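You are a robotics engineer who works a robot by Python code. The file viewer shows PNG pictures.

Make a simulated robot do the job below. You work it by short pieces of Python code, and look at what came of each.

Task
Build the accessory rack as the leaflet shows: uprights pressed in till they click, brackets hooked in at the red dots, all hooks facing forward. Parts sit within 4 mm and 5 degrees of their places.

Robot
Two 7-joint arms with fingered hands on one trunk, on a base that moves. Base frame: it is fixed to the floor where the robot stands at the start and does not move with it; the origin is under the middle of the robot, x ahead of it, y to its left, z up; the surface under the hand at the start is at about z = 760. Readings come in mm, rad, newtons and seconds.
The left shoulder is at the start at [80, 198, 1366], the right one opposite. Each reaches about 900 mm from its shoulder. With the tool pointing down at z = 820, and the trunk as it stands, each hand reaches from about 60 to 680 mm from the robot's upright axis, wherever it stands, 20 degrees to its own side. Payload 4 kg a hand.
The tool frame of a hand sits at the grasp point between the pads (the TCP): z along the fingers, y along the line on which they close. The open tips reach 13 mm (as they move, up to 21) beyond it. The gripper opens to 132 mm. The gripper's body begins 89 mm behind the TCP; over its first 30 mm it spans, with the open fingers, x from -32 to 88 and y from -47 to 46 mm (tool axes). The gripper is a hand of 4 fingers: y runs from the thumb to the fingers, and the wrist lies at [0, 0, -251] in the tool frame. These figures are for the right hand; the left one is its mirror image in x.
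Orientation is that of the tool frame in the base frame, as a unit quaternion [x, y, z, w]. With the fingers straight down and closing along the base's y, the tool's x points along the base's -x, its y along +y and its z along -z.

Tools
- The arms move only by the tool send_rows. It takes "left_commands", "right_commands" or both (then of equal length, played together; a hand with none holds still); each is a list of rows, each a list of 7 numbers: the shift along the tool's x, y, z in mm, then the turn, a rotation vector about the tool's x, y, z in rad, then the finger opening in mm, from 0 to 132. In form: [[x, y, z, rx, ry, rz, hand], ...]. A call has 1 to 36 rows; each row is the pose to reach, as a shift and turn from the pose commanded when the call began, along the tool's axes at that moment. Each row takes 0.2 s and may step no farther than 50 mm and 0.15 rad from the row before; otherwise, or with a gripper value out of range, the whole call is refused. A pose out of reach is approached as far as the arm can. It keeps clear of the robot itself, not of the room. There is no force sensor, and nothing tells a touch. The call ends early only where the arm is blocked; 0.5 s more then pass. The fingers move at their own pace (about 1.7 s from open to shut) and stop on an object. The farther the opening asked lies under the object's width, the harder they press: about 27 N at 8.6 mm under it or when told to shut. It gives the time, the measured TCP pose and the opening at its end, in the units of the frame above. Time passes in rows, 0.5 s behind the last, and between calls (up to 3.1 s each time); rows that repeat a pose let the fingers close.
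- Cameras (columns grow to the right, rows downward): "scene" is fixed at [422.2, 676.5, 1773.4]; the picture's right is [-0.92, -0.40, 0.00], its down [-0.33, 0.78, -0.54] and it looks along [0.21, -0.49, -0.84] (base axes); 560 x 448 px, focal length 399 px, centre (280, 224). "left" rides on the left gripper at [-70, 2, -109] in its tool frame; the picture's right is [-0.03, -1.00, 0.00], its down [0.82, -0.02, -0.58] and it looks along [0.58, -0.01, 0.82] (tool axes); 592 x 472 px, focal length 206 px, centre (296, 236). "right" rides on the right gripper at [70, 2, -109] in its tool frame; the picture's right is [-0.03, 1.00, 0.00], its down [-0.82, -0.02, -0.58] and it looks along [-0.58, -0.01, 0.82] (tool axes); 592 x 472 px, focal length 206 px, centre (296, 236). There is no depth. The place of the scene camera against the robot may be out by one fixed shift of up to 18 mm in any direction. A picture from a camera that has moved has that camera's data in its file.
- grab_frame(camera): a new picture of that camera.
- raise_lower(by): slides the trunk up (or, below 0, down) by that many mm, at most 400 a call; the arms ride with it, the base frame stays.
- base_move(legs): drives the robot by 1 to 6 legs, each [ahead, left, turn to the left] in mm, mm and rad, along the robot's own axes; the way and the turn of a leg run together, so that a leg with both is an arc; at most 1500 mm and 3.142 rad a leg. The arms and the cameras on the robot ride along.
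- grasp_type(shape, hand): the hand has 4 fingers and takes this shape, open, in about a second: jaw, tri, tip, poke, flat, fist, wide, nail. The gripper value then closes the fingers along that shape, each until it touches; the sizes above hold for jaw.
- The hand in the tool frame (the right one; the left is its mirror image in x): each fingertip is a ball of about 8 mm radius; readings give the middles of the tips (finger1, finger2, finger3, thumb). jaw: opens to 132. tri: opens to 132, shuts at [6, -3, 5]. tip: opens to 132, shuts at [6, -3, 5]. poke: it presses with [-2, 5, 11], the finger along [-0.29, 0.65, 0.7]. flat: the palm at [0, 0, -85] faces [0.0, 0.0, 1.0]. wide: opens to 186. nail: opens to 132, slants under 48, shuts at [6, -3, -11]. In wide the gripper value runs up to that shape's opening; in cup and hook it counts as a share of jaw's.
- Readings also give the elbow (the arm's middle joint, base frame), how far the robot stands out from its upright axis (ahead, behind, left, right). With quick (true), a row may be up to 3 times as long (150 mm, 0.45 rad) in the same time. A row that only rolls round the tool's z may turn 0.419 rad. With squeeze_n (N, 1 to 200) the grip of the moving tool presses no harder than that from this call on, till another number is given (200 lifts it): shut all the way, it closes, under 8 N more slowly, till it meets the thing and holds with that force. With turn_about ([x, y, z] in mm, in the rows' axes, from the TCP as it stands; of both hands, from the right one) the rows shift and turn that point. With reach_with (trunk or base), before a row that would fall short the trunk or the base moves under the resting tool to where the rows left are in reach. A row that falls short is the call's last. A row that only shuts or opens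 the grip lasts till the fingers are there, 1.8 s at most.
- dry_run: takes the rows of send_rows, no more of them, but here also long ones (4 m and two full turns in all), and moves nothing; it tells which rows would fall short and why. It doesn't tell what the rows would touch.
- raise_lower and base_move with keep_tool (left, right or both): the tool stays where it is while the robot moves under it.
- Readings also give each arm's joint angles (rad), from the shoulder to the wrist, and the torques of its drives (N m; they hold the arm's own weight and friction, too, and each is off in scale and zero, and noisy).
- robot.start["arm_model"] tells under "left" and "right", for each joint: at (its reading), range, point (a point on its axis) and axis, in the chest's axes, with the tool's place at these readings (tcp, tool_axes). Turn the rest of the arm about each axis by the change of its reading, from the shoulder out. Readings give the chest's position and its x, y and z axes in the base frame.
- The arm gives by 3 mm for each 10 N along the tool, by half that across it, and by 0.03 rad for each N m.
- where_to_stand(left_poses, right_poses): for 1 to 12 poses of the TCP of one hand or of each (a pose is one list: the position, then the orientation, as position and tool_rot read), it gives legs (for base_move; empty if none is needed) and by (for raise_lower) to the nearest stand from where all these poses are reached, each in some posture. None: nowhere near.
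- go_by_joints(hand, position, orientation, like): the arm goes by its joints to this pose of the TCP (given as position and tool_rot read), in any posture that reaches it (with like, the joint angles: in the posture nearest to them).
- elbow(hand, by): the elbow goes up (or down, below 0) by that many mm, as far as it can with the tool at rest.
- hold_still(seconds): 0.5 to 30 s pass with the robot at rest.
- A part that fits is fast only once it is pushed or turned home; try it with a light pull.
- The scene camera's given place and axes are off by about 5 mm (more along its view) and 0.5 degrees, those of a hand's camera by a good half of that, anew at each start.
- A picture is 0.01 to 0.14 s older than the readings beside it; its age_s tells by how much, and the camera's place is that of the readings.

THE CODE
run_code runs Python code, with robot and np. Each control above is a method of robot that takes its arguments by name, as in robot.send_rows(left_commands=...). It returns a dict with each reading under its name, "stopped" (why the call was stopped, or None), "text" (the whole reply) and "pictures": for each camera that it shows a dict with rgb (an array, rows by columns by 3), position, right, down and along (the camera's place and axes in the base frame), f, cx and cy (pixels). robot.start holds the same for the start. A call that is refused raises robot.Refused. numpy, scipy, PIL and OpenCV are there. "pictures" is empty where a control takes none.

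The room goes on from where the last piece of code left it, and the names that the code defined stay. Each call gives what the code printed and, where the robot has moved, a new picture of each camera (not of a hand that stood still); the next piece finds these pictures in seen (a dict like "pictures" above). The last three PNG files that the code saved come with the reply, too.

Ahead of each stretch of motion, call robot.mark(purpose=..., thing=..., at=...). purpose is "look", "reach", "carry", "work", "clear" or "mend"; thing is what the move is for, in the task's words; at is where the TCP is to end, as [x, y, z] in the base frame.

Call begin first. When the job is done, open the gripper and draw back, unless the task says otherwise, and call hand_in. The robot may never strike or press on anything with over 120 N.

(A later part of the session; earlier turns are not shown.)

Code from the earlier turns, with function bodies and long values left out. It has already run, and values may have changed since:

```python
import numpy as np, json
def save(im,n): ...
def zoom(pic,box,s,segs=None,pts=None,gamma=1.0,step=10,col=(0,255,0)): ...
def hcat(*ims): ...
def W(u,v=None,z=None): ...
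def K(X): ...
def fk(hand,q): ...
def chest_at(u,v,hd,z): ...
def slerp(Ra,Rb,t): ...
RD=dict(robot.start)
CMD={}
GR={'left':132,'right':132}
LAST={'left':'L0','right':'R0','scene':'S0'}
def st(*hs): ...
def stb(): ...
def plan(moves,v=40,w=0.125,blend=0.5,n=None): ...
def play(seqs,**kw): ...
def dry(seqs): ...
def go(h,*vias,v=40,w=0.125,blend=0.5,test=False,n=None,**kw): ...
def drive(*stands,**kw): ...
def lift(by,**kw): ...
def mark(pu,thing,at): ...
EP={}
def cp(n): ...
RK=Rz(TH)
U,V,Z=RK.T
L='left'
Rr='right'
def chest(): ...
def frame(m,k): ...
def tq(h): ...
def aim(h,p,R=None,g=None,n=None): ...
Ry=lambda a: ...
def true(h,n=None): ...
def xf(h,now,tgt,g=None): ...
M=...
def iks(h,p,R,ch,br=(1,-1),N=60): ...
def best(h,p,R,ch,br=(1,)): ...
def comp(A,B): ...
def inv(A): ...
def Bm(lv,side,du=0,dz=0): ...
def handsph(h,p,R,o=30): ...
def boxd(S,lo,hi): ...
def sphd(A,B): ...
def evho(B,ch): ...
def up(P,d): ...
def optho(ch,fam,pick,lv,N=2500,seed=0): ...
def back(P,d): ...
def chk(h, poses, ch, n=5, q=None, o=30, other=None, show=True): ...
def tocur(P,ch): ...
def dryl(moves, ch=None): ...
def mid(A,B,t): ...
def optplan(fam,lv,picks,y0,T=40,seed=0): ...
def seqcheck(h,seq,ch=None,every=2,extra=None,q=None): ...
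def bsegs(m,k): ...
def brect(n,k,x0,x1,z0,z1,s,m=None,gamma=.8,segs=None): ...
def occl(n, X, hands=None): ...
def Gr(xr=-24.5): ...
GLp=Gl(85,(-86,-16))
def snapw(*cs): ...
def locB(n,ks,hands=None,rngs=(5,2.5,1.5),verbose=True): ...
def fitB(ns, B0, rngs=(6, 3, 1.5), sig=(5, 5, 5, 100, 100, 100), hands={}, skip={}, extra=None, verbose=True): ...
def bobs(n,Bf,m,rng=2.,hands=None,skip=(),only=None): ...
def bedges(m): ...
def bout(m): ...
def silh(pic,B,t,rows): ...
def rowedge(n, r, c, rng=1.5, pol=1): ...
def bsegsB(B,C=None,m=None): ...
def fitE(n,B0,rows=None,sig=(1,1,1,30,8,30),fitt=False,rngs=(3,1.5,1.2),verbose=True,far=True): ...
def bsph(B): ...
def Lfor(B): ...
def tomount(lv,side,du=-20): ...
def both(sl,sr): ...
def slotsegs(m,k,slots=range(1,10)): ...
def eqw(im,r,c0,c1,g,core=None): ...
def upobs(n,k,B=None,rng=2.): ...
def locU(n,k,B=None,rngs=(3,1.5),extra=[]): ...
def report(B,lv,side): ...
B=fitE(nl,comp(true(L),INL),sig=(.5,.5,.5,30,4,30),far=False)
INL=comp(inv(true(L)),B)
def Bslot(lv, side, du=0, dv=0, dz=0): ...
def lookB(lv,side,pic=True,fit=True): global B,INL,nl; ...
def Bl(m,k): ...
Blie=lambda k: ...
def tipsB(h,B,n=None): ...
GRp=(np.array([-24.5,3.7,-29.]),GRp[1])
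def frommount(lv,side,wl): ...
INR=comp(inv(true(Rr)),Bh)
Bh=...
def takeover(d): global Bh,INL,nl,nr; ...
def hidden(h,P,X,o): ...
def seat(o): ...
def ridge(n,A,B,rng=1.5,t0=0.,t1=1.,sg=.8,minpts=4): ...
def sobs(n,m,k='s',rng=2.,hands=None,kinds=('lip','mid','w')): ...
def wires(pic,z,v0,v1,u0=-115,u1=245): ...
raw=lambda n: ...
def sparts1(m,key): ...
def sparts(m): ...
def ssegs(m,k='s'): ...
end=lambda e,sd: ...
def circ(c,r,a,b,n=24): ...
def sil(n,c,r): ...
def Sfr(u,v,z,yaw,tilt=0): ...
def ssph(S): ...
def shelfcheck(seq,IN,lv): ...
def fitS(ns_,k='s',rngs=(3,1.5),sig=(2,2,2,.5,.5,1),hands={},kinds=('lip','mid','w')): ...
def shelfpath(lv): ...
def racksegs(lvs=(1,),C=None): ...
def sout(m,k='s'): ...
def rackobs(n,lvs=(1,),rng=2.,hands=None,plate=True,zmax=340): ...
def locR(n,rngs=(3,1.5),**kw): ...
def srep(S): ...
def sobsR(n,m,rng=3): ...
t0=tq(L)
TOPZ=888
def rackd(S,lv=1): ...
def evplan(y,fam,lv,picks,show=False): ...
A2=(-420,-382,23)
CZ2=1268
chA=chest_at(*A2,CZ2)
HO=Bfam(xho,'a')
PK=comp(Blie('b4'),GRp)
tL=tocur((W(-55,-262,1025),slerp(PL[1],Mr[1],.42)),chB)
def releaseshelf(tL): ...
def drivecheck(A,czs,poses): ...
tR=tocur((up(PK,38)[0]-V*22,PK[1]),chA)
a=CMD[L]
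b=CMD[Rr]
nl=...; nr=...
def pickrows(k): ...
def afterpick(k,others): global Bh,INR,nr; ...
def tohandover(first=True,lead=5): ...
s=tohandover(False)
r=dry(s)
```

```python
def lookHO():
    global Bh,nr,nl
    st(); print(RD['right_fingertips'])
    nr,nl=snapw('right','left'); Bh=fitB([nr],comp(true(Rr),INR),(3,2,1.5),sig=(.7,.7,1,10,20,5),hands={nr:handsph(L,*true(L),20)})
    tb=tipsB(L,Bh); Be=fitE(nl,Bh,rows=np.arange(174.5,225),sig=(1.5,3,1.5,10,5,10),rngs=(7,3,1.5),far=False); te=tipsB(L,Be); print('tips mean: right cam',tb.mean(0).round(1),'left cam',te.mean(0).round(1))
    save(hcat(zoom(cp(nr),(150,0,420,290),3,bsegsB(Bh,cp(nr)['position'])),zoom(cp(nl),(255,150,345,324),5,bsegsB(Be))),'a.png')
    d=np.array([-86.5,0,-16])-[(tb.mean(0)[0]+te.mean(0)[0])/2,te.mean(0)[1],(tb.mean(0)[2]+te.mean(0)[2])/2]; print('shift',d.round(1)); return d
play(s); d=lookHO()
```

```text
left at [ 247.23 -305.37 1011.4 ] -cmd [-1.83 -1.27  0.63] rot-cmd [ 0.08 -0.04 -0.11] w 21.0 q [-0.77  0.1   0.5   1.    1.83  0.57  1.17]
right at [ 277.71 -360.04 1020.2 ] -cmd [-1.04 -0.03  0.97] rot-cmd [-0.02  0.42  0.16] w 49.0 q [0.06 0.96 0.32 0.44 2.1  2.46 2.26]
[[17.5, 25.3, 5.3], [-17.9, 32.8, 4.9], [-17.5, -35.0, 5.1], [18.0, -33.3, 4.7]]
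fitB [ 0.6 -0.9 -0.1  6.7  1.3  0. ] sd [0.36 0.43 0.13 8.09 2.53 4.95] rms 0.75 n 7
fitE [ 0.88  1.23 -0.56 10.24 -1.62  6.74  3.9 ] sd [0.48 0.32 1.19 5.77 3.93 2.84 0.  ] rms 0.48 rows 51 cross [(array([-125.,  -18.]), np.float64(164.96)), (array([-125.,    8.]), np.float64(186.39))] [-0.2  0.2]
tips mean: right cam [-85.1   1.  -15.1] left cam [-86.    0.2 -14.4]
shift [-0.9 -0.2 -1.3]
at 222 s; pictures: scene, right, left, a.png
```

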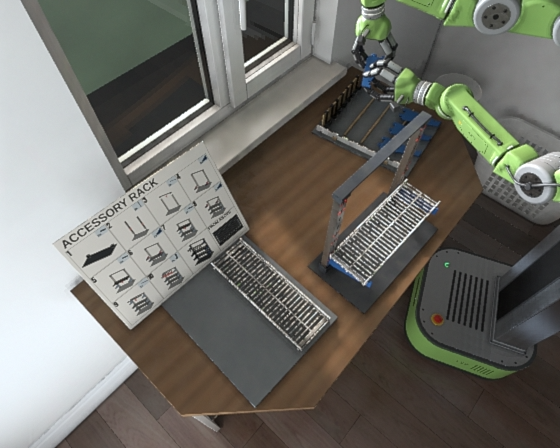

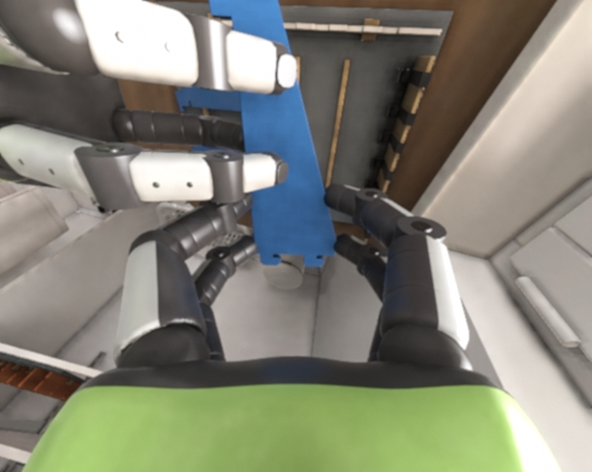

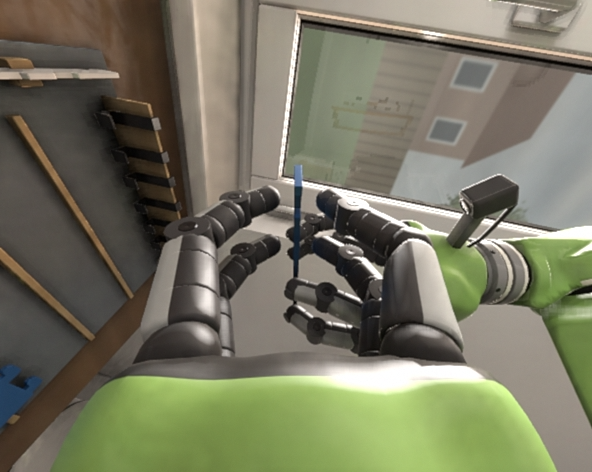

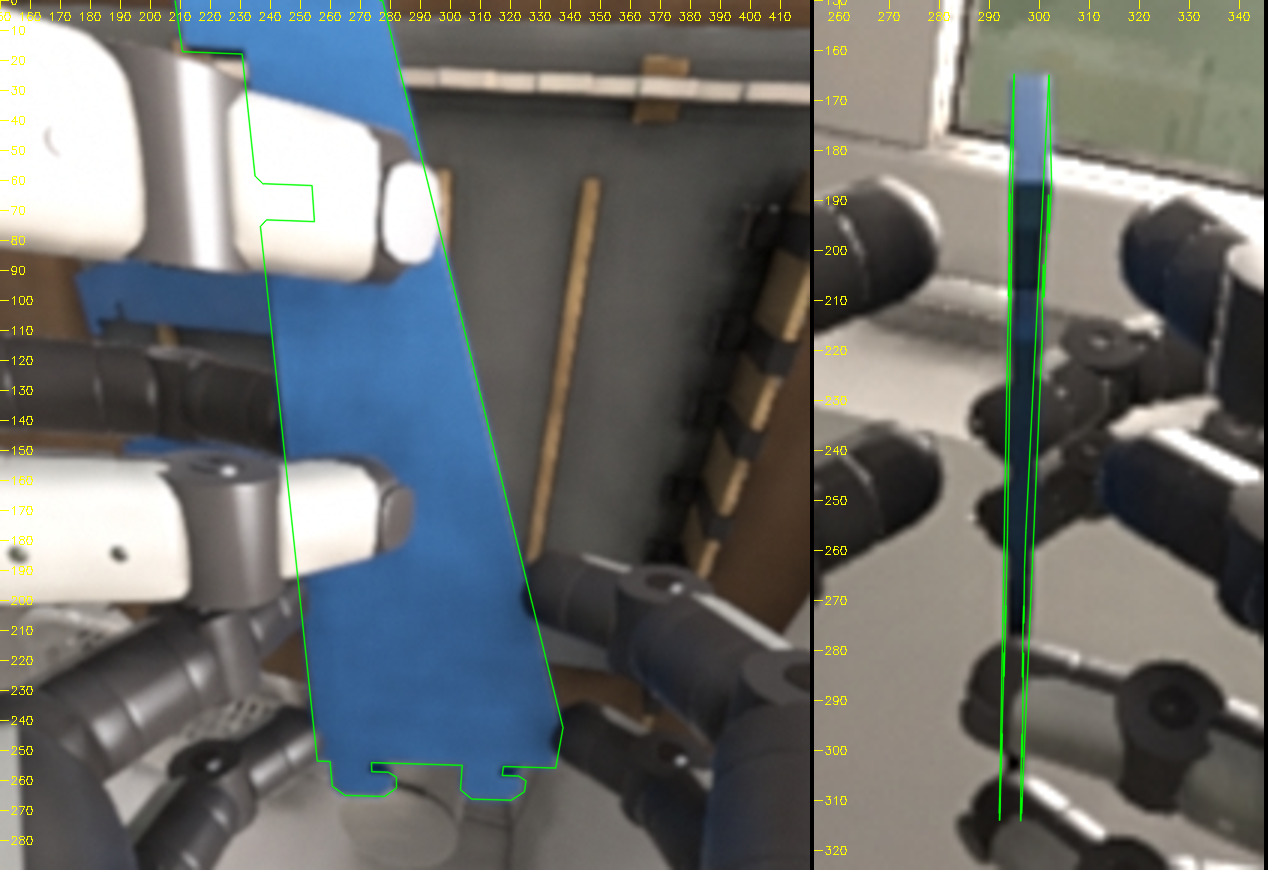

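```python
takeover([0,0,0])
def tomount(lv,side,du=-19):
    a=CMD[L]; Mt=Lfor(Bm(lv,side,du,7)); z=Mt[0][2]
    v=[back(a,60),(W(-45,-255,z+48),slerp(a[1],Mt[1],.42)),(W(-135,-185,z+18),slerp(a[1],Mt[1],.85))]
    if side>0: v+=[(W(-140,0,z+5),Mt[1]),(W(-128,135,z),Mt[1])]
    return v+[Mt]
def nextpick(k,n):
    PK=comp(Blie(k),GRp); a=CMD[Rr]; k_=K(PK[0])
    return plan({Rr:[(a[0]+RK@[3,-15,3],slerp(a[1],PK[1],.3),67),(W(k_+[25,0,120]),slerp(a[1],PK[1],.9)),up(PK,22)]},n=n)[Rr]
def gaps(s):
    print('hands',[round(sphd(handsph(Rr,*r_[:2],r_[2]),np.vstack([bsph(comp(l_[:2],INL)),handsph(L,*l_[:2],0)]))) for l_,r_ in zip(s[L],s[Rr])])
    print('shelf',[round(boxd(np.vstack([bsph(comp(l_[:2],INL)),handsph(L,*l_[:2],0)]),[-133,-170,760],[0,170,TOPZ])) for l_ in s[L]])
sl=plan({L:tomount(2,1)})[L]; s=both(sl,nextpick('b3',22)); r=dry(s); seqcheck(L,s[L],extra=bsph(INL),every=2); seqcheck(Rr,s[Rr],every=4); gaps(s)
```

```text
[[-18.1, 8.5, 4.9], [17.6, 6.9, 5.3], [17.7, -6.1, 5.4], [-17.7, -6.1, 3.2]]
left at [ 247.29 -305.24 1011.2 ] -cmd [-1.77 -1.14  0.43] rot-cmd [ 0.08 -0.04 -0.11] w 0.1 q [-0.77  0.1   0.5   1.    1.83  0.57  1.17]
right at [ 280.52 -354.33 1048.  ] -cmd [-2.4   1.84  1.35] rot-cmd [-0.02  0.42  0.16] w 66.7 q [0.05 1.01 0.35 0.39 2.06 2.52 2.22]
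fitB [-0.9  0.1  0.9 15.1  0.8  9.3] sd [ 0.18  0.45  0.1  14.1   2.14  9.61] rms 0.61 n 12
[[-102.4   -7.1  -17.7]
 [ -66.8   -5.8  -14.7]
 [ -66.5    7.2  -15. ]
 [-102.     7.6  -16.2]]
fitE [ 1.91  0.08 -1.62 33.91  4.    8.36  3.9 ] sd [0.31 0.05 0.54 3.89 3.55 0.49 0.  ] rms 0.44 rows 137 cross [(array([-125.,  -18.]), np.float64(165.74)), (array([-125.,    8.]), np.float64(187.75)), (array([ 8., -3.]), np.float64(313.61))] [-0.4 -0.1  1.7]
[-86.59   0.31  -9.96] [-1.94 -0.63 -0.47]
25 rows: every row is in reach
left fingertips at the last pose, as now bent (base frame): [[373.0, 228.0, 958.0], [407.0, 217.0, 961.0], [412.0, 229.0, 961.0], [378.0, 242.0, 958.0]]
right fingertips at the last pose, as now bent (base frame): [[420.0, -439.0, 799.0], [455.0, -446.0, 798.0], [441.0, -526.0, 799.0], [406.0, -520.0, 799.0]]
1 [ 234. -306. 1013.] [-0.78  0.03  0.59  0.97  1.81  0.58  1.19] m 0.93 frame 100 low 966
3 [ 165. -304. 1020.] [-0.85 -0.18  0.62  1.27  1.91  0.8   1.  ] m 0.95 frame 61 low 974
5 [  90. -286. 1017.] [-0.94 -0.22  0.42  1.7   1.95  1.22  0.84] m 0.87 frame 61 low 970
7 [  17. -269. 1013.] [-1.02 -0.49  0.71  1.74  1.9   1.54  0.84] m 0.66 frame 66 low 983
9 [ -40. -250. 1008.] [-1.03 -0.51  0.63  1.96  1.85  1.89  0.76] m 0.61 frame 59 low 981
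11 [ -78. -229. 1000.] [-0.95 -0.59  0.71  2.02  1.87  2.13  0.7 ] m 0.55 frame 65 low 978
13 [-106. -207.  991.] [-0.79 -0.58  0.7   2.08  1.89  2.37  0.58] m 0.48 frame 54 low 965
15 [-127. -169.  983.] [-0.54 -0.77  0.95  1.95  2.07  2.39  0.54] m 0.38 frame 19 low 948
17 [-137. -108.  976.] [-0.2  -0.73  0.98  1.88  2.11  2.54  0.25] m 0.32 frame 30 low 934
19 [-139.  -30.  971.] [ 0.11 -0.78  1.3   1.5   2.25  2.46  0.1 ] m 0.35 frame 92 low 923
21 [-136.   48.  967.] [ 0.31 -0.52  1.22  1.31  2.19  2.58 -0.15] m 0.28 frame 86 low 917
23 [-129.  125.  964.] [ 0.44 -0.28  1.2   1.04  2.28  2.48 -0.21] m 0.38 frame 20 low 914
25 [-113.  150.  963.] [ 0.46 -0.18  1.23  0.85  2.36  2.36 -0.15] m 0.42 frame 2 low 913
1 [ 283. -357. 1047.] [0.06 1.06 0.2  0.52 2.02 2.56 2.14] m 0.30 frame 221 low 1025
5 [ 283. -370. 1046.] [0.07 0.88 0.51 0.38 2.09 2.46 1.89] m 0.34 frame 226 low 1026
9 [ 262. -406. 1011.] [0.13 0.55 0.75 0.53 2.08 2.48 1.49] m 0.38 frame 227 low 993
13 [ 227. -456.  956.] [0.22 0.19 1.04 0.54 2.25 2.28 1.22] m 0.51 frame 252 low 940
17 [ 193. -500.  896.] [0.32 0.02 0.86 0.89 2.32 2.23 0.85] m 0.54 frame 283 low 882
21 [ 168. -507.  808.] [0.34 0.1  0.4  1.15 2.46 2.03 0.78] m 0.40 frame 292 low 795
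25 [ 167. -507.  803.] [0.34 0.13 0.32 1.2  2.46 2.03 0.77] m 0.40 frame 292 low 790
hands [15, 19, 18, 37, 69, 103, 137, 165, 174, 186, 197, 213, 236, 266, 302, 344, 377, 414, 451, 487, 524, 560, 595, 609, 612]
shelf [167, 156, 146, 144, 147, 138, 125, 119, 112, 105, 99, 92, 87, 75, 60, 52, 46, 40, 35, 31, 29, 27, 26, 25, 25]
at 226 s; pictures: scene, right, left, a.png
```

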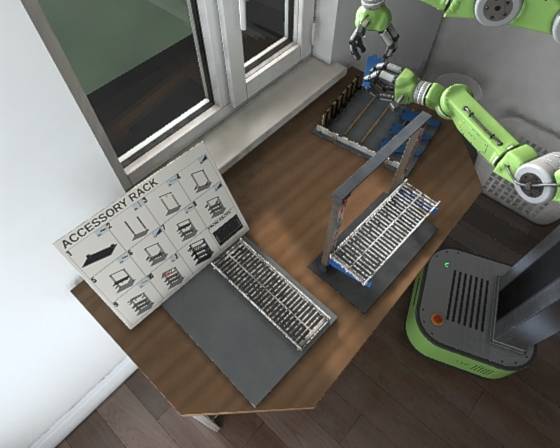

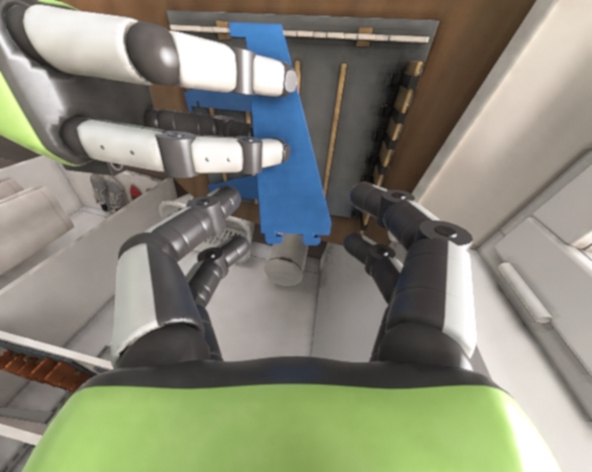

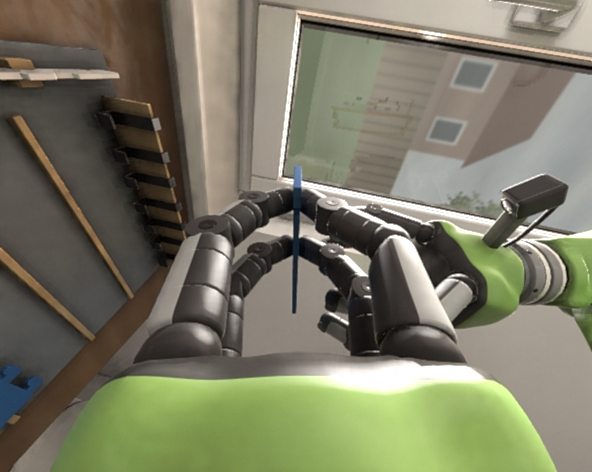

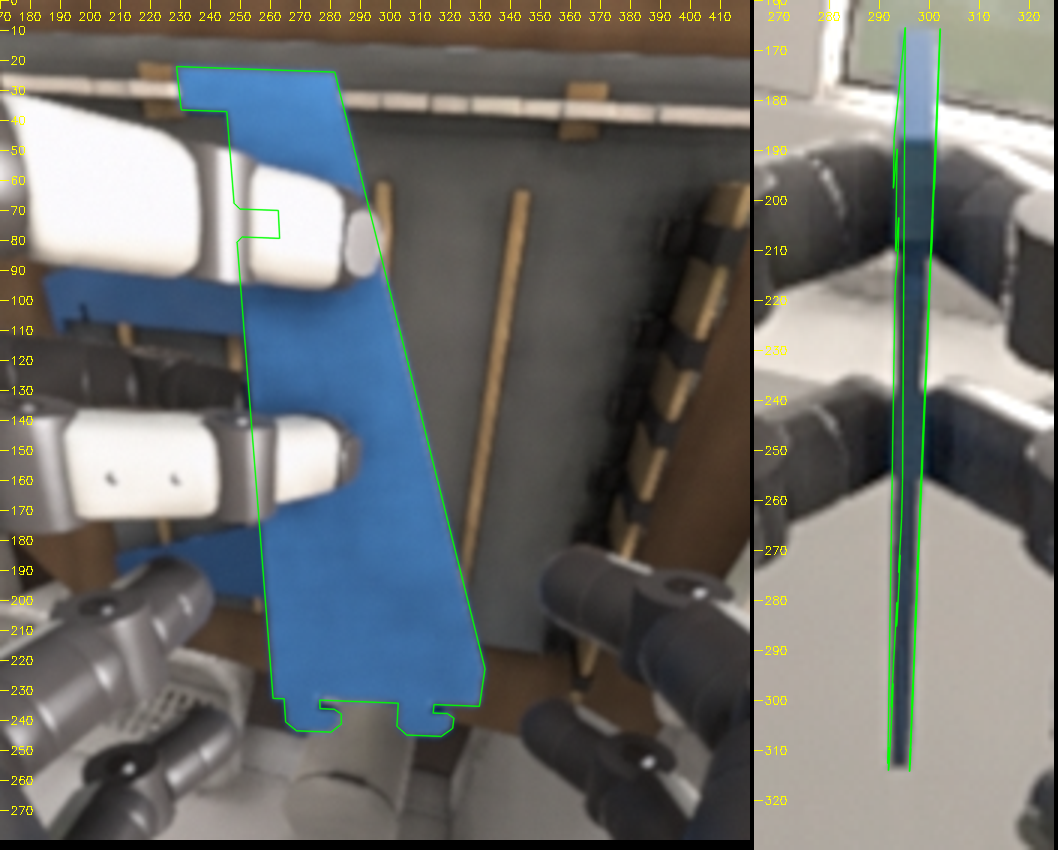

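```python
mark('carry','bracket',s[L][-1][0]); play(s); st(); stb()
lookB.prev=None; o=lookB(2,1)
```

```text
STOPPED: stopped in row 21 (right hand): the arm was blocked; the commanded pose is now the measured one
time_s: 231.2
left_position: [308.8, 75.9, 971.2]
left_tool_rot: [0.978, -0.197, 0.057, 0.021]
left_gripper_width: 0.1
left_shape: jaw
left_fingertips: [[-18.6, 6.4, 3.8], [17.6, 6.9, 5.3], [17.7, -6.1, 5.4], [-17.7, -6.1, 3.2]]
left_joint angles: [0.145, -0.794, 1.36, 1.436, 2.276, 2.461, 0.054]
left_joint torques: [3.12, 0.75, 10.78, 6.83, 0.12, -0.1, 0.03]
left_elbow: [-3.0, 36.4, 1126.9]
right_position: [438.4, -485.6, 842.8]
right_tool_rot: [0.116, 0.993, -0.004, -0.005]
right_gripper_width: 66.7
right_shape: jaw
right_fingertips: [[17.9, 41.3, 4.6], [-17.7, 41.6, 6.4], [-17.6, -40.8, 4.6
Traceback (most recent call last):
  File "code167", line 1, in <module>
    mark('carry','bracket',s[L][-1][0]); play(s); st(); stb()
                                         ~~~~^^^
  File "code9", line 71, in play
    print(r['text'][:600]); sync(*seqs); raise RuntimeError('stopped')
                                         ^^^^^^^^^^^^^^^^^^^^^^^^^^^^^
RuntimeError: stopped
at 231 s; pictures: scene, right, left
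```

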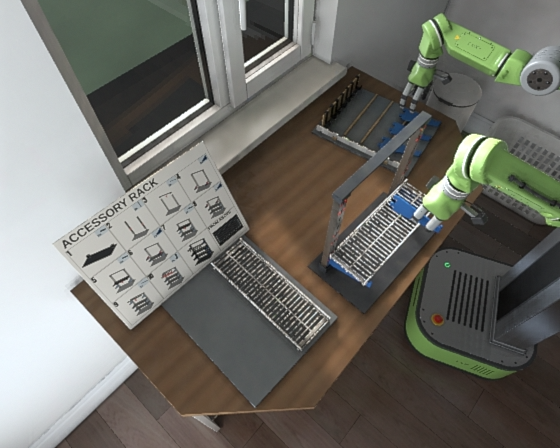

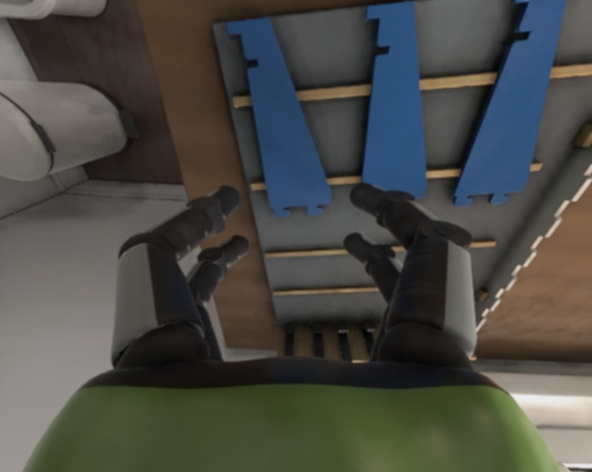

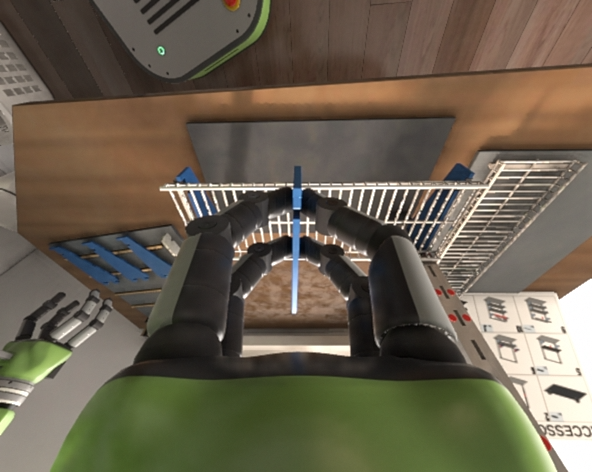

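```python
print(RD['text']); st(); stb()
nr,nl,ns=snapw('right','left','scene'); locB(nr,['b1','b2','b3'])
for i in(18,19,20,21): print(i+1,K(s[Rr][i][0]).round(1),K(s[L][i][0]).round(1))
save(zoom(cp(nr),(190,0,592,260),3,sum([bsegsB(Blie(k),cp(nr)['position']) for k in('b1','b2','b3')],[])),'a.png')
save(zoom(cp(ns),(380,0,560,180),5,gamma=.8),'b.png')
```

```text
time_s: 231.2
left_position: [308.8, 75.9, 971.2]
left_tool_rot: [0.978, -0.197, 0.057, 0.021]
left_gripper_width: 0.1
left_shape: jaw
left_fingertips: [[-18.6, 6.4, 3.8], [17.6, 6.9, 5.3], [17.7, -6.1, 5.4], [-17.7, -6.1, 3.2]]
left_joint angles: [0.145, -0.794, 1.36, 1.436, 2.276, 2.461, 0.054]
left_joint torques: [3.12, 0.75, 10.78, 6.83, 0.12, -0.1, 0.03]
left_elbow: [-3.0, 36.4, 1126.9]
right_position: [438.4, -485.6, 842.8]
right_tool_rot: [0.116, 0.993, -0.004, -0.005]
right_gripper_width: 66.7
right_shape: jaw
right_fingertips: [[17.9, 41.3, 4.6], [-17.7, 41.6, 6.4], [-17.6, -40.8, 4.6], [18.1, -41.2, 4.8]]
right_joint angles: [0.34, -0.066, 0.895, 0.803, 2.468, 2.005, 0.848]
right_joint torques: [0.35, 11.66, 11.52, 6.39, 0.11, 0.22, -0.03]
right_elbow: [147.3, -396.0, 1113.1]
left joints allow a turn about the tool's z of: [0.349, -3.142]
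right joints allow a turn about the tool's z of: [2.269, -4.014]
trunk travel left (down, up): [-776.0, 64.0]
robot x, y, heading: [-74.3, -167.3, 0.051]
stands out: [561.0, 275.0, 295.0, 423.0]
chest position: [-72.9, -165.3, 1367.3]
chest axes: [[0.9986, 0.0519, -0.002], [-0.0519, 0.9987, 0.0002], [0.002, -0.0001, 1.0]]
stopped in row 21 (right hand): the arm was blocked; the commanded pose is now the measured one
left at [-139.91  -23.66  971.2 ] -cmd [0. 0. 0.] rot-cmd [0. 0. 0.] w 0.1 q [ 0.14 -0.79  1.36  1.44  2.28  2.46  0.05]
right at [ 174.22 -506.78  842.8 ] -cmd [0. 0. 0.] rot-cmd [0. 0. 0.] w 66.7 q [ 0.34 -0.07  0.9   0.8   2.47  2.    0.85]
base [-416.5  -383.39] hd 23.0 chest z 1367.3 t 231.2 {'left': 'L73', 'right': 'R34', 'scene': 'S30'}
R35 shift [ 0.25 -1.3  -0.45] rot [ 2.3  -4.35  2.74] sd [0.37 0.24 0.18 1.27 1.92 0.53] rms 0.74 n 38
19 [ 178.6 -506.6  849.7] [-138.6  -30.5  970.7]
20 [ 171.9 -506.6  823.7] [-137.7    8.5  968.5]
21 [ 168.  -506.6  808.1] [-135.6   47.5  966.6]
22 [ 166.6 -506.6  802.9] [-132.3   86.5  965.1]
at 231 s; pictures: a.png, b.png
```

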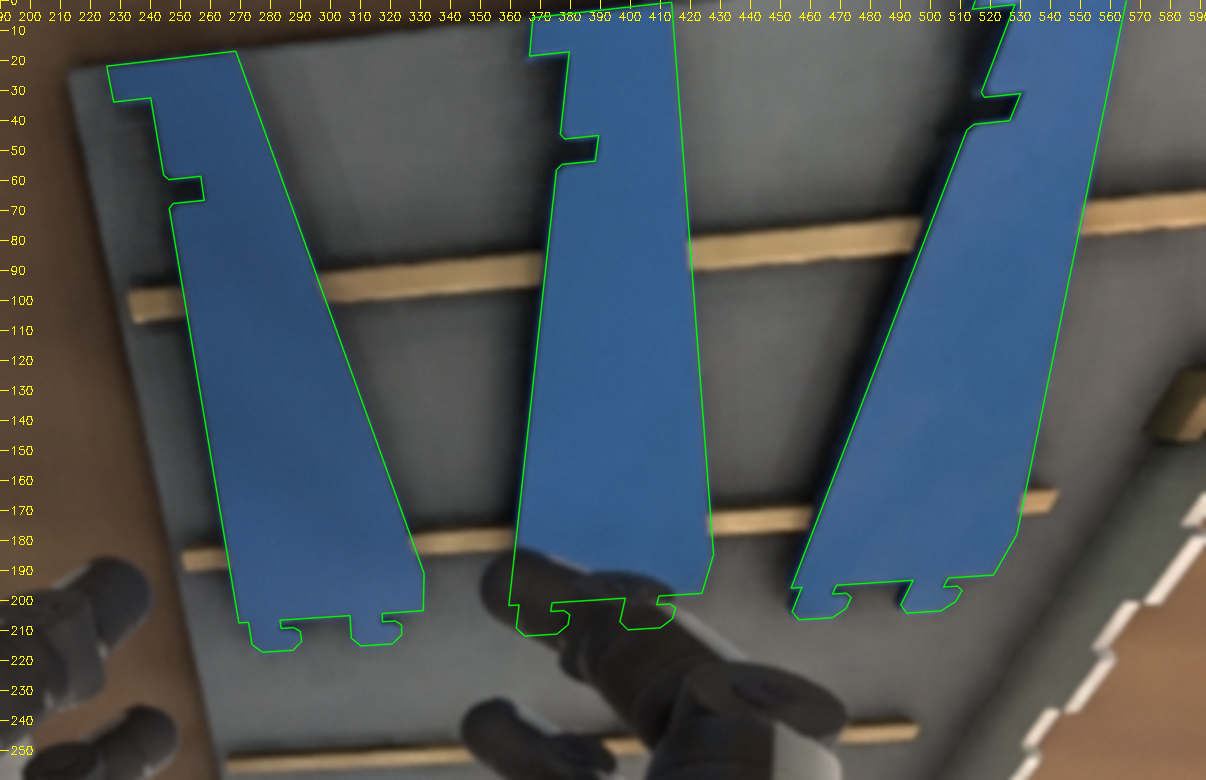

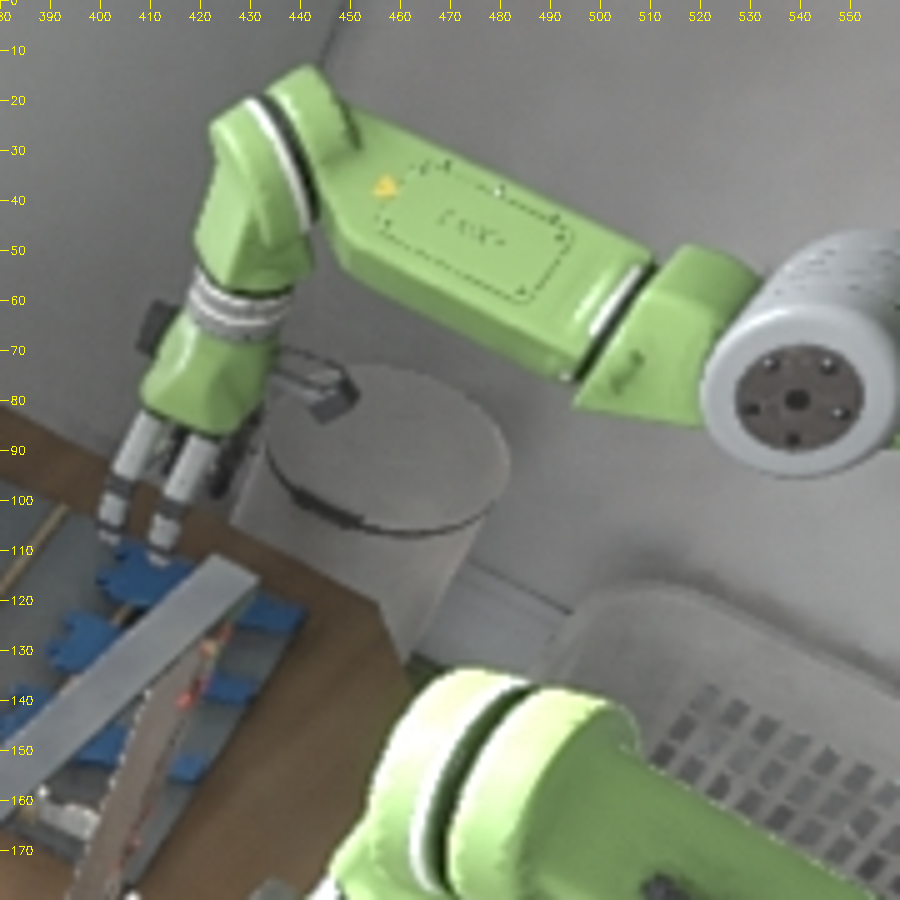

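```python
Mt=Lfor(Bm(2,1,-19,7)); z=Mt[0][2]
s=plan({L:[(W(-138,50,z+3),Mt[1]),(W(-128,135,z),Mt[1]),Mt],Rr:[aim(Rr,*up(comp(Blie('b3'),GRp),22))]},v=32); r=dry(s)
if 'every row is in reach' in r['text']:
    mark('carry','bracket',Mt[0]); play(s); st(); stb(); lookB.prev=None; o=lookB(2,1)
```

```text
8 rows: every row is in reach
left fingertips at the last pose, as now bent (base frame): [[376.0, 230.0, 957.0], [409.0, 217.0, 959.0], [414.0, 229.0, 959.0], [380.0, 242.0, 956.0]]
right fingertips at the last pose, as now bent (base frame): [[421.0, -440.0, 796.0], [457.0, -446.0, 795.0], [442.0, -527.0, 796.0], [407.0, -520.0, 796.0]]
STOPPED: stopped in row 1 (left hand): the arm was blocked (arm near the robot's body); the commanded pose is now the measured one
time_s: 232.1
left_position: [307.5, 78.1, 970.4]
left_tool_rot: [0.979, -0.196, 0.058, 0.021]
left_gripper_width: 0.1
left_shape: jaw
left_fingertips: [[-18.6, 6.4, 3.8], [18.1, 6.8, 3.9], [17.7, -6.1, 5.4], [-17.7, -6.1, 3.2]]
left_joint angles: [0.145, -0.771, 1.326, 1.466, 2.244, 2.501, 0.026]
left_joint torques: [0.18, 4.6, 10.87, 6.41, 0.16, -0.13, 0.07]
left_elbow: [-5.1, 38.4, 1121.9]
right_position: [439.0, -486.7, 844.2]
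right_tool_rot: [0.116, 0.993, -0.004, -0.005]
right_gripper_width: 66.7
right_shape: jaw
right_fingertips: [[17.9, 41.3, 4.6], [-17.7, 41.6, 6.4], [-17.6, -40.8, 4.
Traceback (most recent call last):
  File "code169", line 4, in <module>
    mark('carry','bracket',Mt[0]); play(s); st(); stb(); lookB.prev=None; o=lookB(2,1)
                                   ~~~~^^^
  File "code9", line 71, in play
    print(r['text'][:600]); sync(*seqs); raise RuntimeError('stopped')
                                         ^^^^^^^^^^^^^^^^^^^^^^^^^^^^^
RuntimeError: stopped
at 232 s; pictures: scene
```

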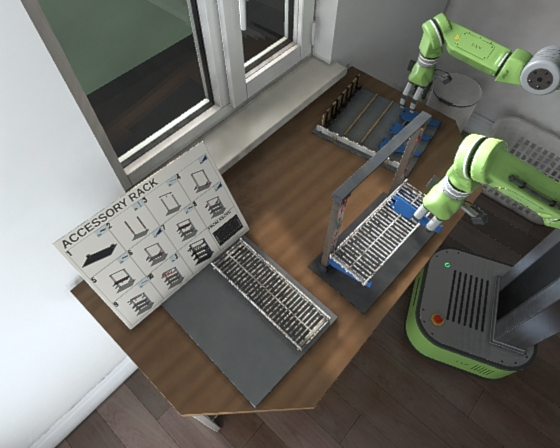

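```python
print(RD['text'][600:]); print('earlier torques',t0)
q=np.array(RD['left_joint angles']); _,_,pts,_=fk(L,q); print(pts.round())
for P in (CMD[L],(W(-116,-15,968),Mt[1]),(W(-114,40,966),Mt[1]),(W(-116,100,964),Mt[1]),Mt):
    Q,mg=iks(L,*P,chest(),(1,),N=40); print(K(P[0]).round())
    for qq,m_ in zip(Q,mg):
        if m_>0.03: print('   ',qq.round(2),'j3 at',fk(L,qq)[2][2].round(),'elbow z',round(fk(L,qq)[2][3][2]+chest()[0][2]))
snapw('scene'); save(zoom(cp('S18'),(430,130,560,400),3,gamma=.8),'a.png'); save(zoom(cp('S24'),(380,230,560,420),4,gamma=.8),'b.png')
```

```text
6], [18.1, -41.2, 4.8]]
right_joint angles: [0.34, -0.075, 0.925, 0.778, 2.47, 2.004, 0.85]
right_joint torques: [0.31, 12.42, 11.26, 5.86, 0.17, 0.15, 0.0]
right_elbow: [145.6, -398.3, 1111.2]
left joints allow a turn about the tool's z of: [0.175, -3.142]
right joints allow a turn about the tool's z of: [2.269, -4.014]
trunk travel left (down, up): [-776.0, 64.0]
robot x, y, heading: [-74.3, -167.3, 0.051]
stands out: [561.0, 275.0, 294.0, 423.0]
chest position: [-73.5, -165.4, 1365.6]
chest axes: [[0.9987, 0.0519, -0.0016], [-0.0519, 0.9987, 0.0003], [0.0016, -0.0002, 1.0]]
stopped in row 1 (left hand): the arm was blocked (arm near the robot's body); the commanded pose is now the measured one
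earlier torques [ 0.73  9.06 10.18  6.98  0.19 -0.22  0.02]
[[  78.  198.  100.]
 [  78.  198.    0.]
 [ -38.  181. -120.]
 [  80.  198. -244.]
 [ 183.  213. -234.]
 [ 367.  240. -143.]
 [ 374.  236. -213.]]
[-142.  -22.  970.]
    [ 0.15 -0.93  1.56  1.29  2.38  2.3   0.16] j3 at [ -55.  179. -101.] elbow z 1150
    [ 0.15 -0.78  1.34  1.45  2.26  2.48  0.05] j3 at [ -39.  181. -119.] elbow z 1123
    [ 0.15 -0.62  1.1   1.62  2.09  2.69 -0.12] j3 at [ -19.  184. -136.] elbow z 1097
[-116.  -15.  968.]
    [ 0.12 -0.77  1.53  1.15  2.35  2.34  0.2 ] j3 at [ -38.  184. -121.] elbow z 1148
    [ 0.12 -0.63  1.3   1.34  2.22  2.52  0.07] j3 at [ -21.  186. -135.] elbow z 1121
    [ 0.12 -0.48  1.05  1.53  2.03  2.76 -0.12] j3 at [   1.  189. -149.] elbow z 1095
[-114.   40.  966.]
    [ 0.25 -0.6   1.47  1.04  2.35  2.36  0.05] j3 at [ -13.  175. -139.] elbow z 1146
    [ 0.25 -0.47  1.23  1.25  2.21  2.55 -0.07] j3 at [   4.  179. -149.] elbow z 1119
    [ 0.25 -0.32  0.96  1.47  2.01  2.79 -0.28] j3 at [  26.  185. -159.] elbow z 1093
[-116.  100.  964.]
    [ 0.38 -0.47  1.57  0.72  2.44  2.22  0.02] j3 at [   8.  170. -150.] elbow z 1172
    [ 0.38 -0.39  1.35  0.95  2.34  2.38 -0.08] j3 at [  19.  175. -156.] elbow z 1144
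    [ 0.38 -0.27  1.1   1.18  2.2   2.57 -0.21] j3 at [  36.  182. -162.] elbow z 1117
    [ 0.38 -0.12  0.79  1.42  1.98  2.83 -0.43] j3 at [  59.  191. -167.] elbow z 1091
[-113.  150.  963.]
    [ 0.45 -0.27  1.6   0.4   2.53  2.09  0.01] j3 at [  38.  179. -162.] elbow z 1200
    [ 0.45 -0.24  1.41  0.65  2.44  2.24 -0.07] j3 at [  42.  181. -163.] elbow z 1172
    [ 0.45 -0.17  1.19  0.89  2.33  2.4  -0.17] j3 at [  53.  186. -165.] elbow z 1144
    [ 0.45 -0.05  0.92  1.14  2.19  2.59 -0.3 ] j3 at [  70.  194. -168.] elbow z 1116
at 232 s; pictures: a.png, b.png
```

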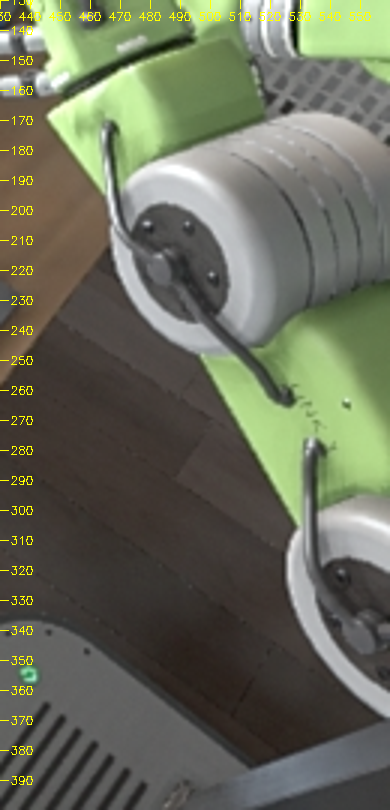

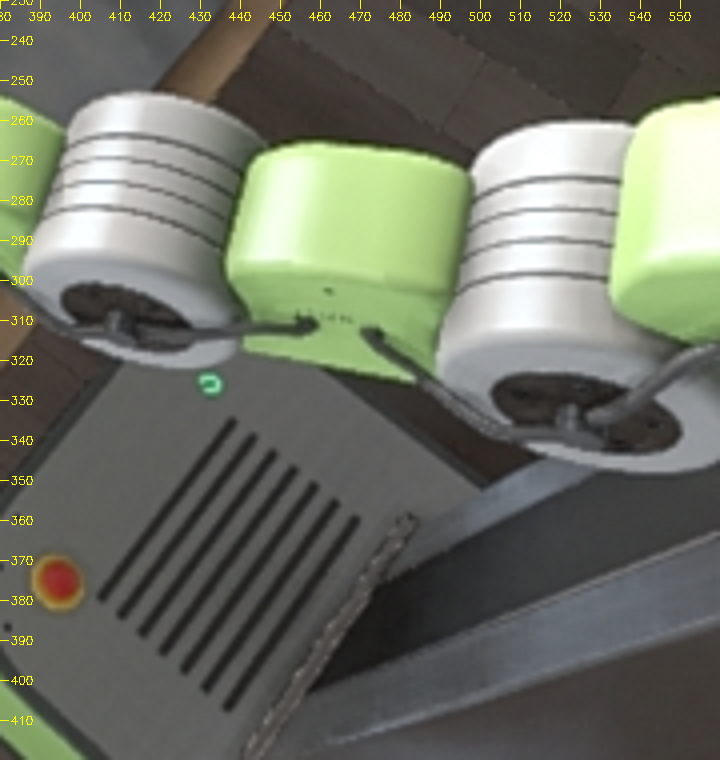

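```python
def mastd(h,q):
    # inner rear edge of the upper-arm drum against the mast (x<-45, |y|<108), chest axes
    b=-168*np.sin(q[1])+62; x=78-b*np.cos(q[0])+68*np.sin(q[0]); y=198-b*np.sin(q[0])-68*np.cos(q[0]); return max(x+45,y-108)
A2=(-460,-392,23); ch=chest_at(*A2,chest()[0][2])
for P in (CMD[L],(W(-128,10,968),Mt[1]),(W(-124,40,966),Mt[1]),(W(-122,100,964),Mt[1]),Mt):
    q,m=best(L,*P,ch); print(q.round(2),round(m,2),round(mastd(L,q)))
print(best(Rr,*comp(Blie('b3'),GRp),ch))
mark('mend','bracket',CMD[L][0]); r=drive(A2,keep_tool='both'); print(r['stopped']); stb(); st()
```

```text
[ 0.11 -0.57  1.28  1.32  2.25  2.49  0.07] 0.37 6
[ 0.16 -0.48  1.35  1.09  2.3   2.43  0.1 ] 0.31 0
[ 0.22 -0.37  1.27  1.05  2.29  2.44  0.03] 0.39 19
[ 0.33 -0.15  1.1   1.01  2.29  2.46 -0.09] 0.41 64
[ 0.4   0.04  1.04  0.83  2.36  2.35 -0.08] 0.5 98
(array([0.33, 0.39, 0.1 , 1.04, 2.55, 1.86, 0.88]), np.float64(0.31004095434715806))
None
base [-461.27 -391.41] hd 23.0 chest z 1364.5 t 233.9 {'left': 'L74', 'right': 'R35', 'scene': 'S32'}
left at [-138.61  -22.55  969.5 ] -cmd [0. 0. 0.] rot-cmd [0. 0. 0.] w 0.1 q [ 0.1  -0.58  1.29  1.32  2.24  2.5   0.07]
right at [ 175.64 -506.89  842.7 ] -cmd [0. 0. 0.] rot-cmd [0. 0. 0.] w 66.7 q [0.33 0.15 0.78 0.65 2.5  1.94 0.9 ]
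at 234 s; pictures: scene
```

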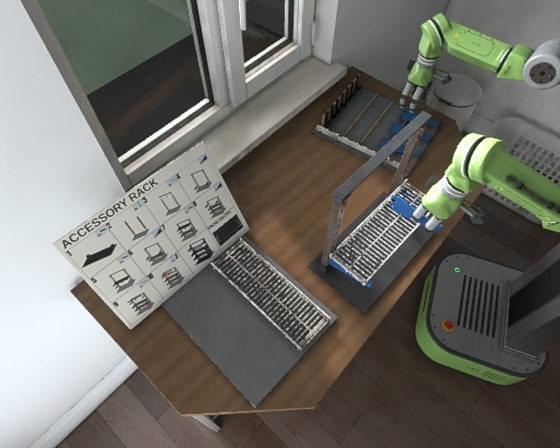

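```python
nr,=snapw('right'); locB(nr,['b1','b2','b3'])
s=plan({L:[(W(-112,-5,z+4),Mt[1]),(W(-110,60,z+2),Mt[1]),(W(-121,125,z),Mt[1]),Mt],Rr:[aim(Rr,*up(comp(Blie('b3'),GRp),24))]},v=28); r=dry(s)
print([round(mastd(L,best(L,*P[:2],chest())[0])) for P in s[L]]); seqcheck(L,s[L],extra=bsph(INL),every=1)
if 'every row is in reach' in r['text']:
    mark('carry','bracket',Mt[0]); play(s); st(); stb(); lookB.prev=None; o=lookB(2,1)
```

```text
R36 shift [ 0.83 -0.98 -0.36] rot [ 2.44 -4.3   2.71] sd [0.36 0.24 0.18 1.25 1.89 0.53] rms 0.76 n 38
9 rows: every row is in reach
left fingertips at the last pose, as now bent (base frame): [[374.0, 229.0, 958.0], [408.0, 216.0, 962.0], [413.0, 228.0, 961.0], [379.0, 241.0, 958.0]]
right fingertips at the last pose, as now bent (base frame): [[421.0, -440.0, 799.0], [456.0, -446.0, 798.0], [442.0, -527.0, 799.0], [407.0, -520.0, 799.0]]
[8, 8, 11, 29, 47, 65, 75, 89, 94]
1 [-130.  -17.  969.] [ 0.1  -0.51  1.25  1.28  2.23  2.51  0.08] m 0.35 frame 81 low 920
2 [-115.   -3.  967.] [ 0.11 -0.39  1.19  1.23  2.21  2.54  0.06] m 0.32 frame 66 low 918
3 [-111.   23.  966.] [ 0.16 -0.38  1.29  1.05  2.3   2.43  0.1 ] m 0.37 frame 62 low 916
4 [-111.   50.  966.] [ 0.22 -0.3   1.23  1.02  2.29  2.44  0.04] m 0.42 frame 62 low 916
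5 [-113.   77.  965.] [ 0.28 -0.22  1.17  1.01  2.29  2.45 -0.02] m 0.42 frame 54 low 915
6 [-117.  103.  964.] [ 0.33 -0.14  1.1   1.    2.29  2.46 -0.08] m 0.41 frame 29 low 914
7 [-119.  130.  963.] [ 0.38 -0.1   1.17  0.82  2.36  2.35 -0.06] m 0.49 frame 9 low 913
8 [-114.  145.  963.] [ 0.39 -0.02  1.09  0.82  2.36  2.35 -0.08] m 0.50 frame 4 low 913
9 [-113.  150.  963.] [ 0.4   0.01  1.07  0.82  2.36  2.35 -0.08] m 0.50 frame 2 low 913
left at [-113.35  149.84  963.8 ] -cmd [-0.75 -0.47  0.46] rot-cmd [ 0.09 -0.18 -0.23] w 0.1 q [ 0.4   0.01  1.05  0.86  2.35  2.38 -0.1 ]
right at [ 167.04 -506.95  805.5 ] -cmd [ 2.18 -1.32  0.57] rot-cmd [-0.02 -0.04 -0.03] w 66.7 q [0.33 0.16 0.69 0.65 2.57 1.81 0.9 ]
base [-461.27 -391.41] hd 23.0 chest z 1365.3 t 236.7 {'left': 'L74', 'right': 'R36', 'scene': 'S32'}
L75 shift [ 0.94 -1.5  -0.48] rot [ 4.77 -0.65 -1.25] sd [0.93 0.62 0.7  1.78 2.61 2.8 ] rms 1.50 n 16
fitE [  0.14   0.6    0.16 -13.71   0.91   5.12   3.9 ] sd [0.2  0.05 0.36 4.12 2.46 0.49 0.  ] rms 0.44 rows 142 cross [(array([-125.,  -18.]), np.float64(166.07)), (array([-125.,    8.]), np.float64(188.28))] [-0.2  0.1]
hook tips vs slot centres: upper [-7.35 -1.92  0.57] lower [-7.26 -2.2   0.58] rot [-0.5  -0.16  0.04]
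at 237 s; pictures: scene, right, left, a.png
```

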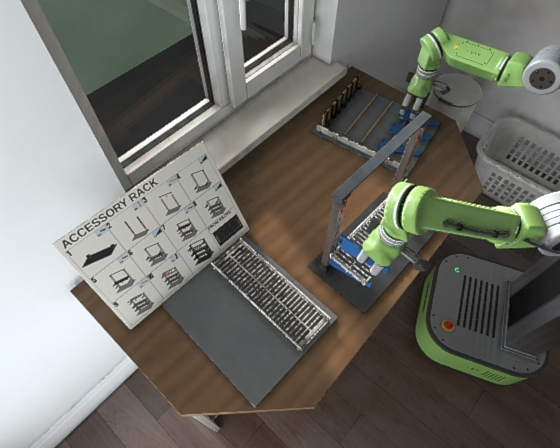

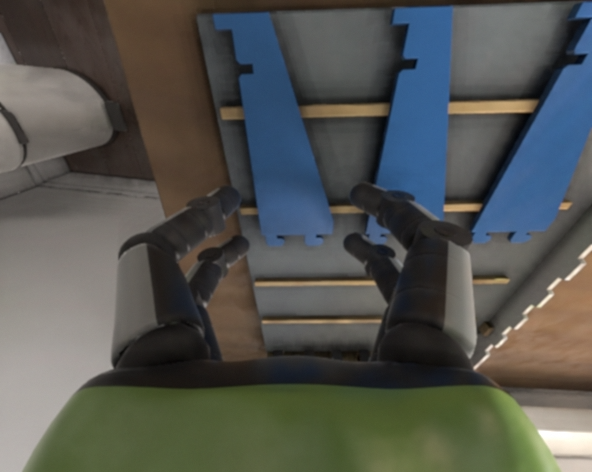

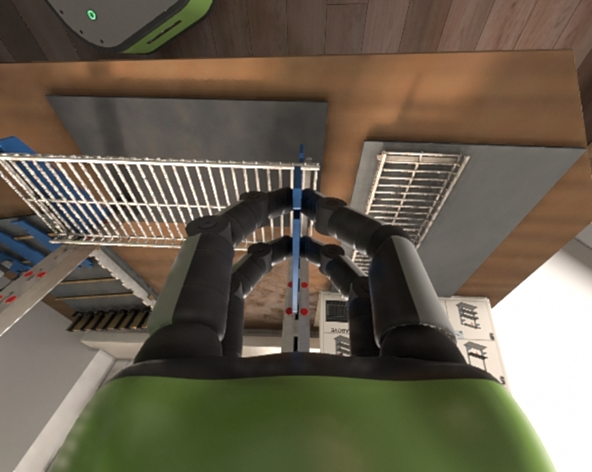

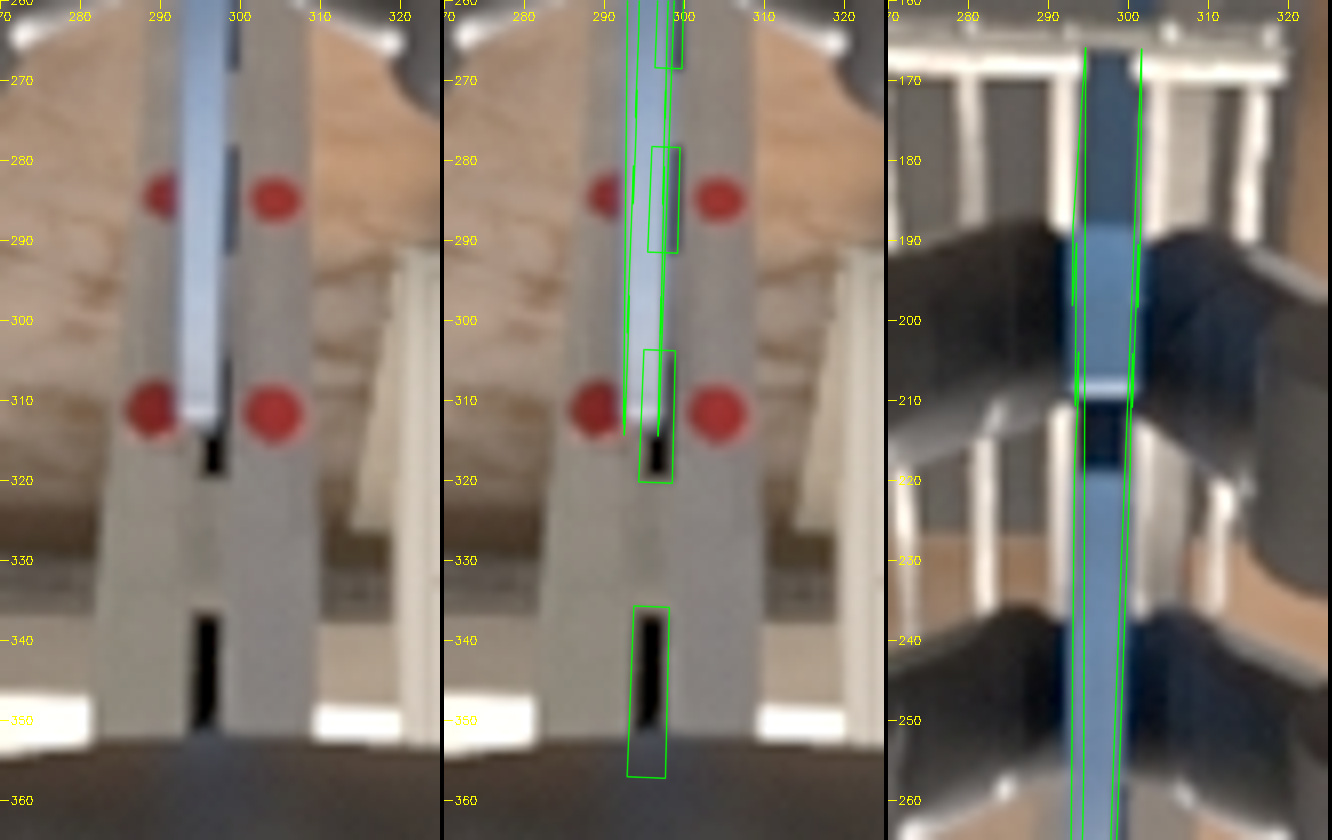

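```python
mark('work','bracket',Lfor(Bslot(2,1,0,0,-7))[0])
go(L,xf(L,B,Bslot(2,1,-13)),n=3); st(L); t0=tq(L); o=lookB(2,1)
```

```text
left at [-108.1   151.22  964.2 ] -cmd [-0.86 -1.06  1.15] rot-cmd [-0.14  0.07  0.06] w 0.1 q [ 0.39  0.04  1.03  0.84  2.34  2.37 -0.09]
L76 shift [ 0.49 -0.61 -0.97] rot [-4.74  0.19 -0.69] sd [0.96 0.62 0.72 2.09 2.63 2.81] rms 1.55 n 13
fitE [ -0.35   0.22   0.12 -36.75   2.19   6.39   3.9 ] sd [0.24 0.07 0.37 3.17 2.67 0.52 0.  ] rms 0.88 rows 132 cross [(array([-125.,  -18.]), np.float64(163.96)), (array([-125.,    8.]), np.float64(188.14))] [ 6.5 -0.4]
hook tips vs slot centres: upper [-2.75 -0.61  0.43] lower [-2.99 -2.19  0.47] rot [-2.83  0.45  0.53]
at 238 s; pictures: scene, left, a.png
```

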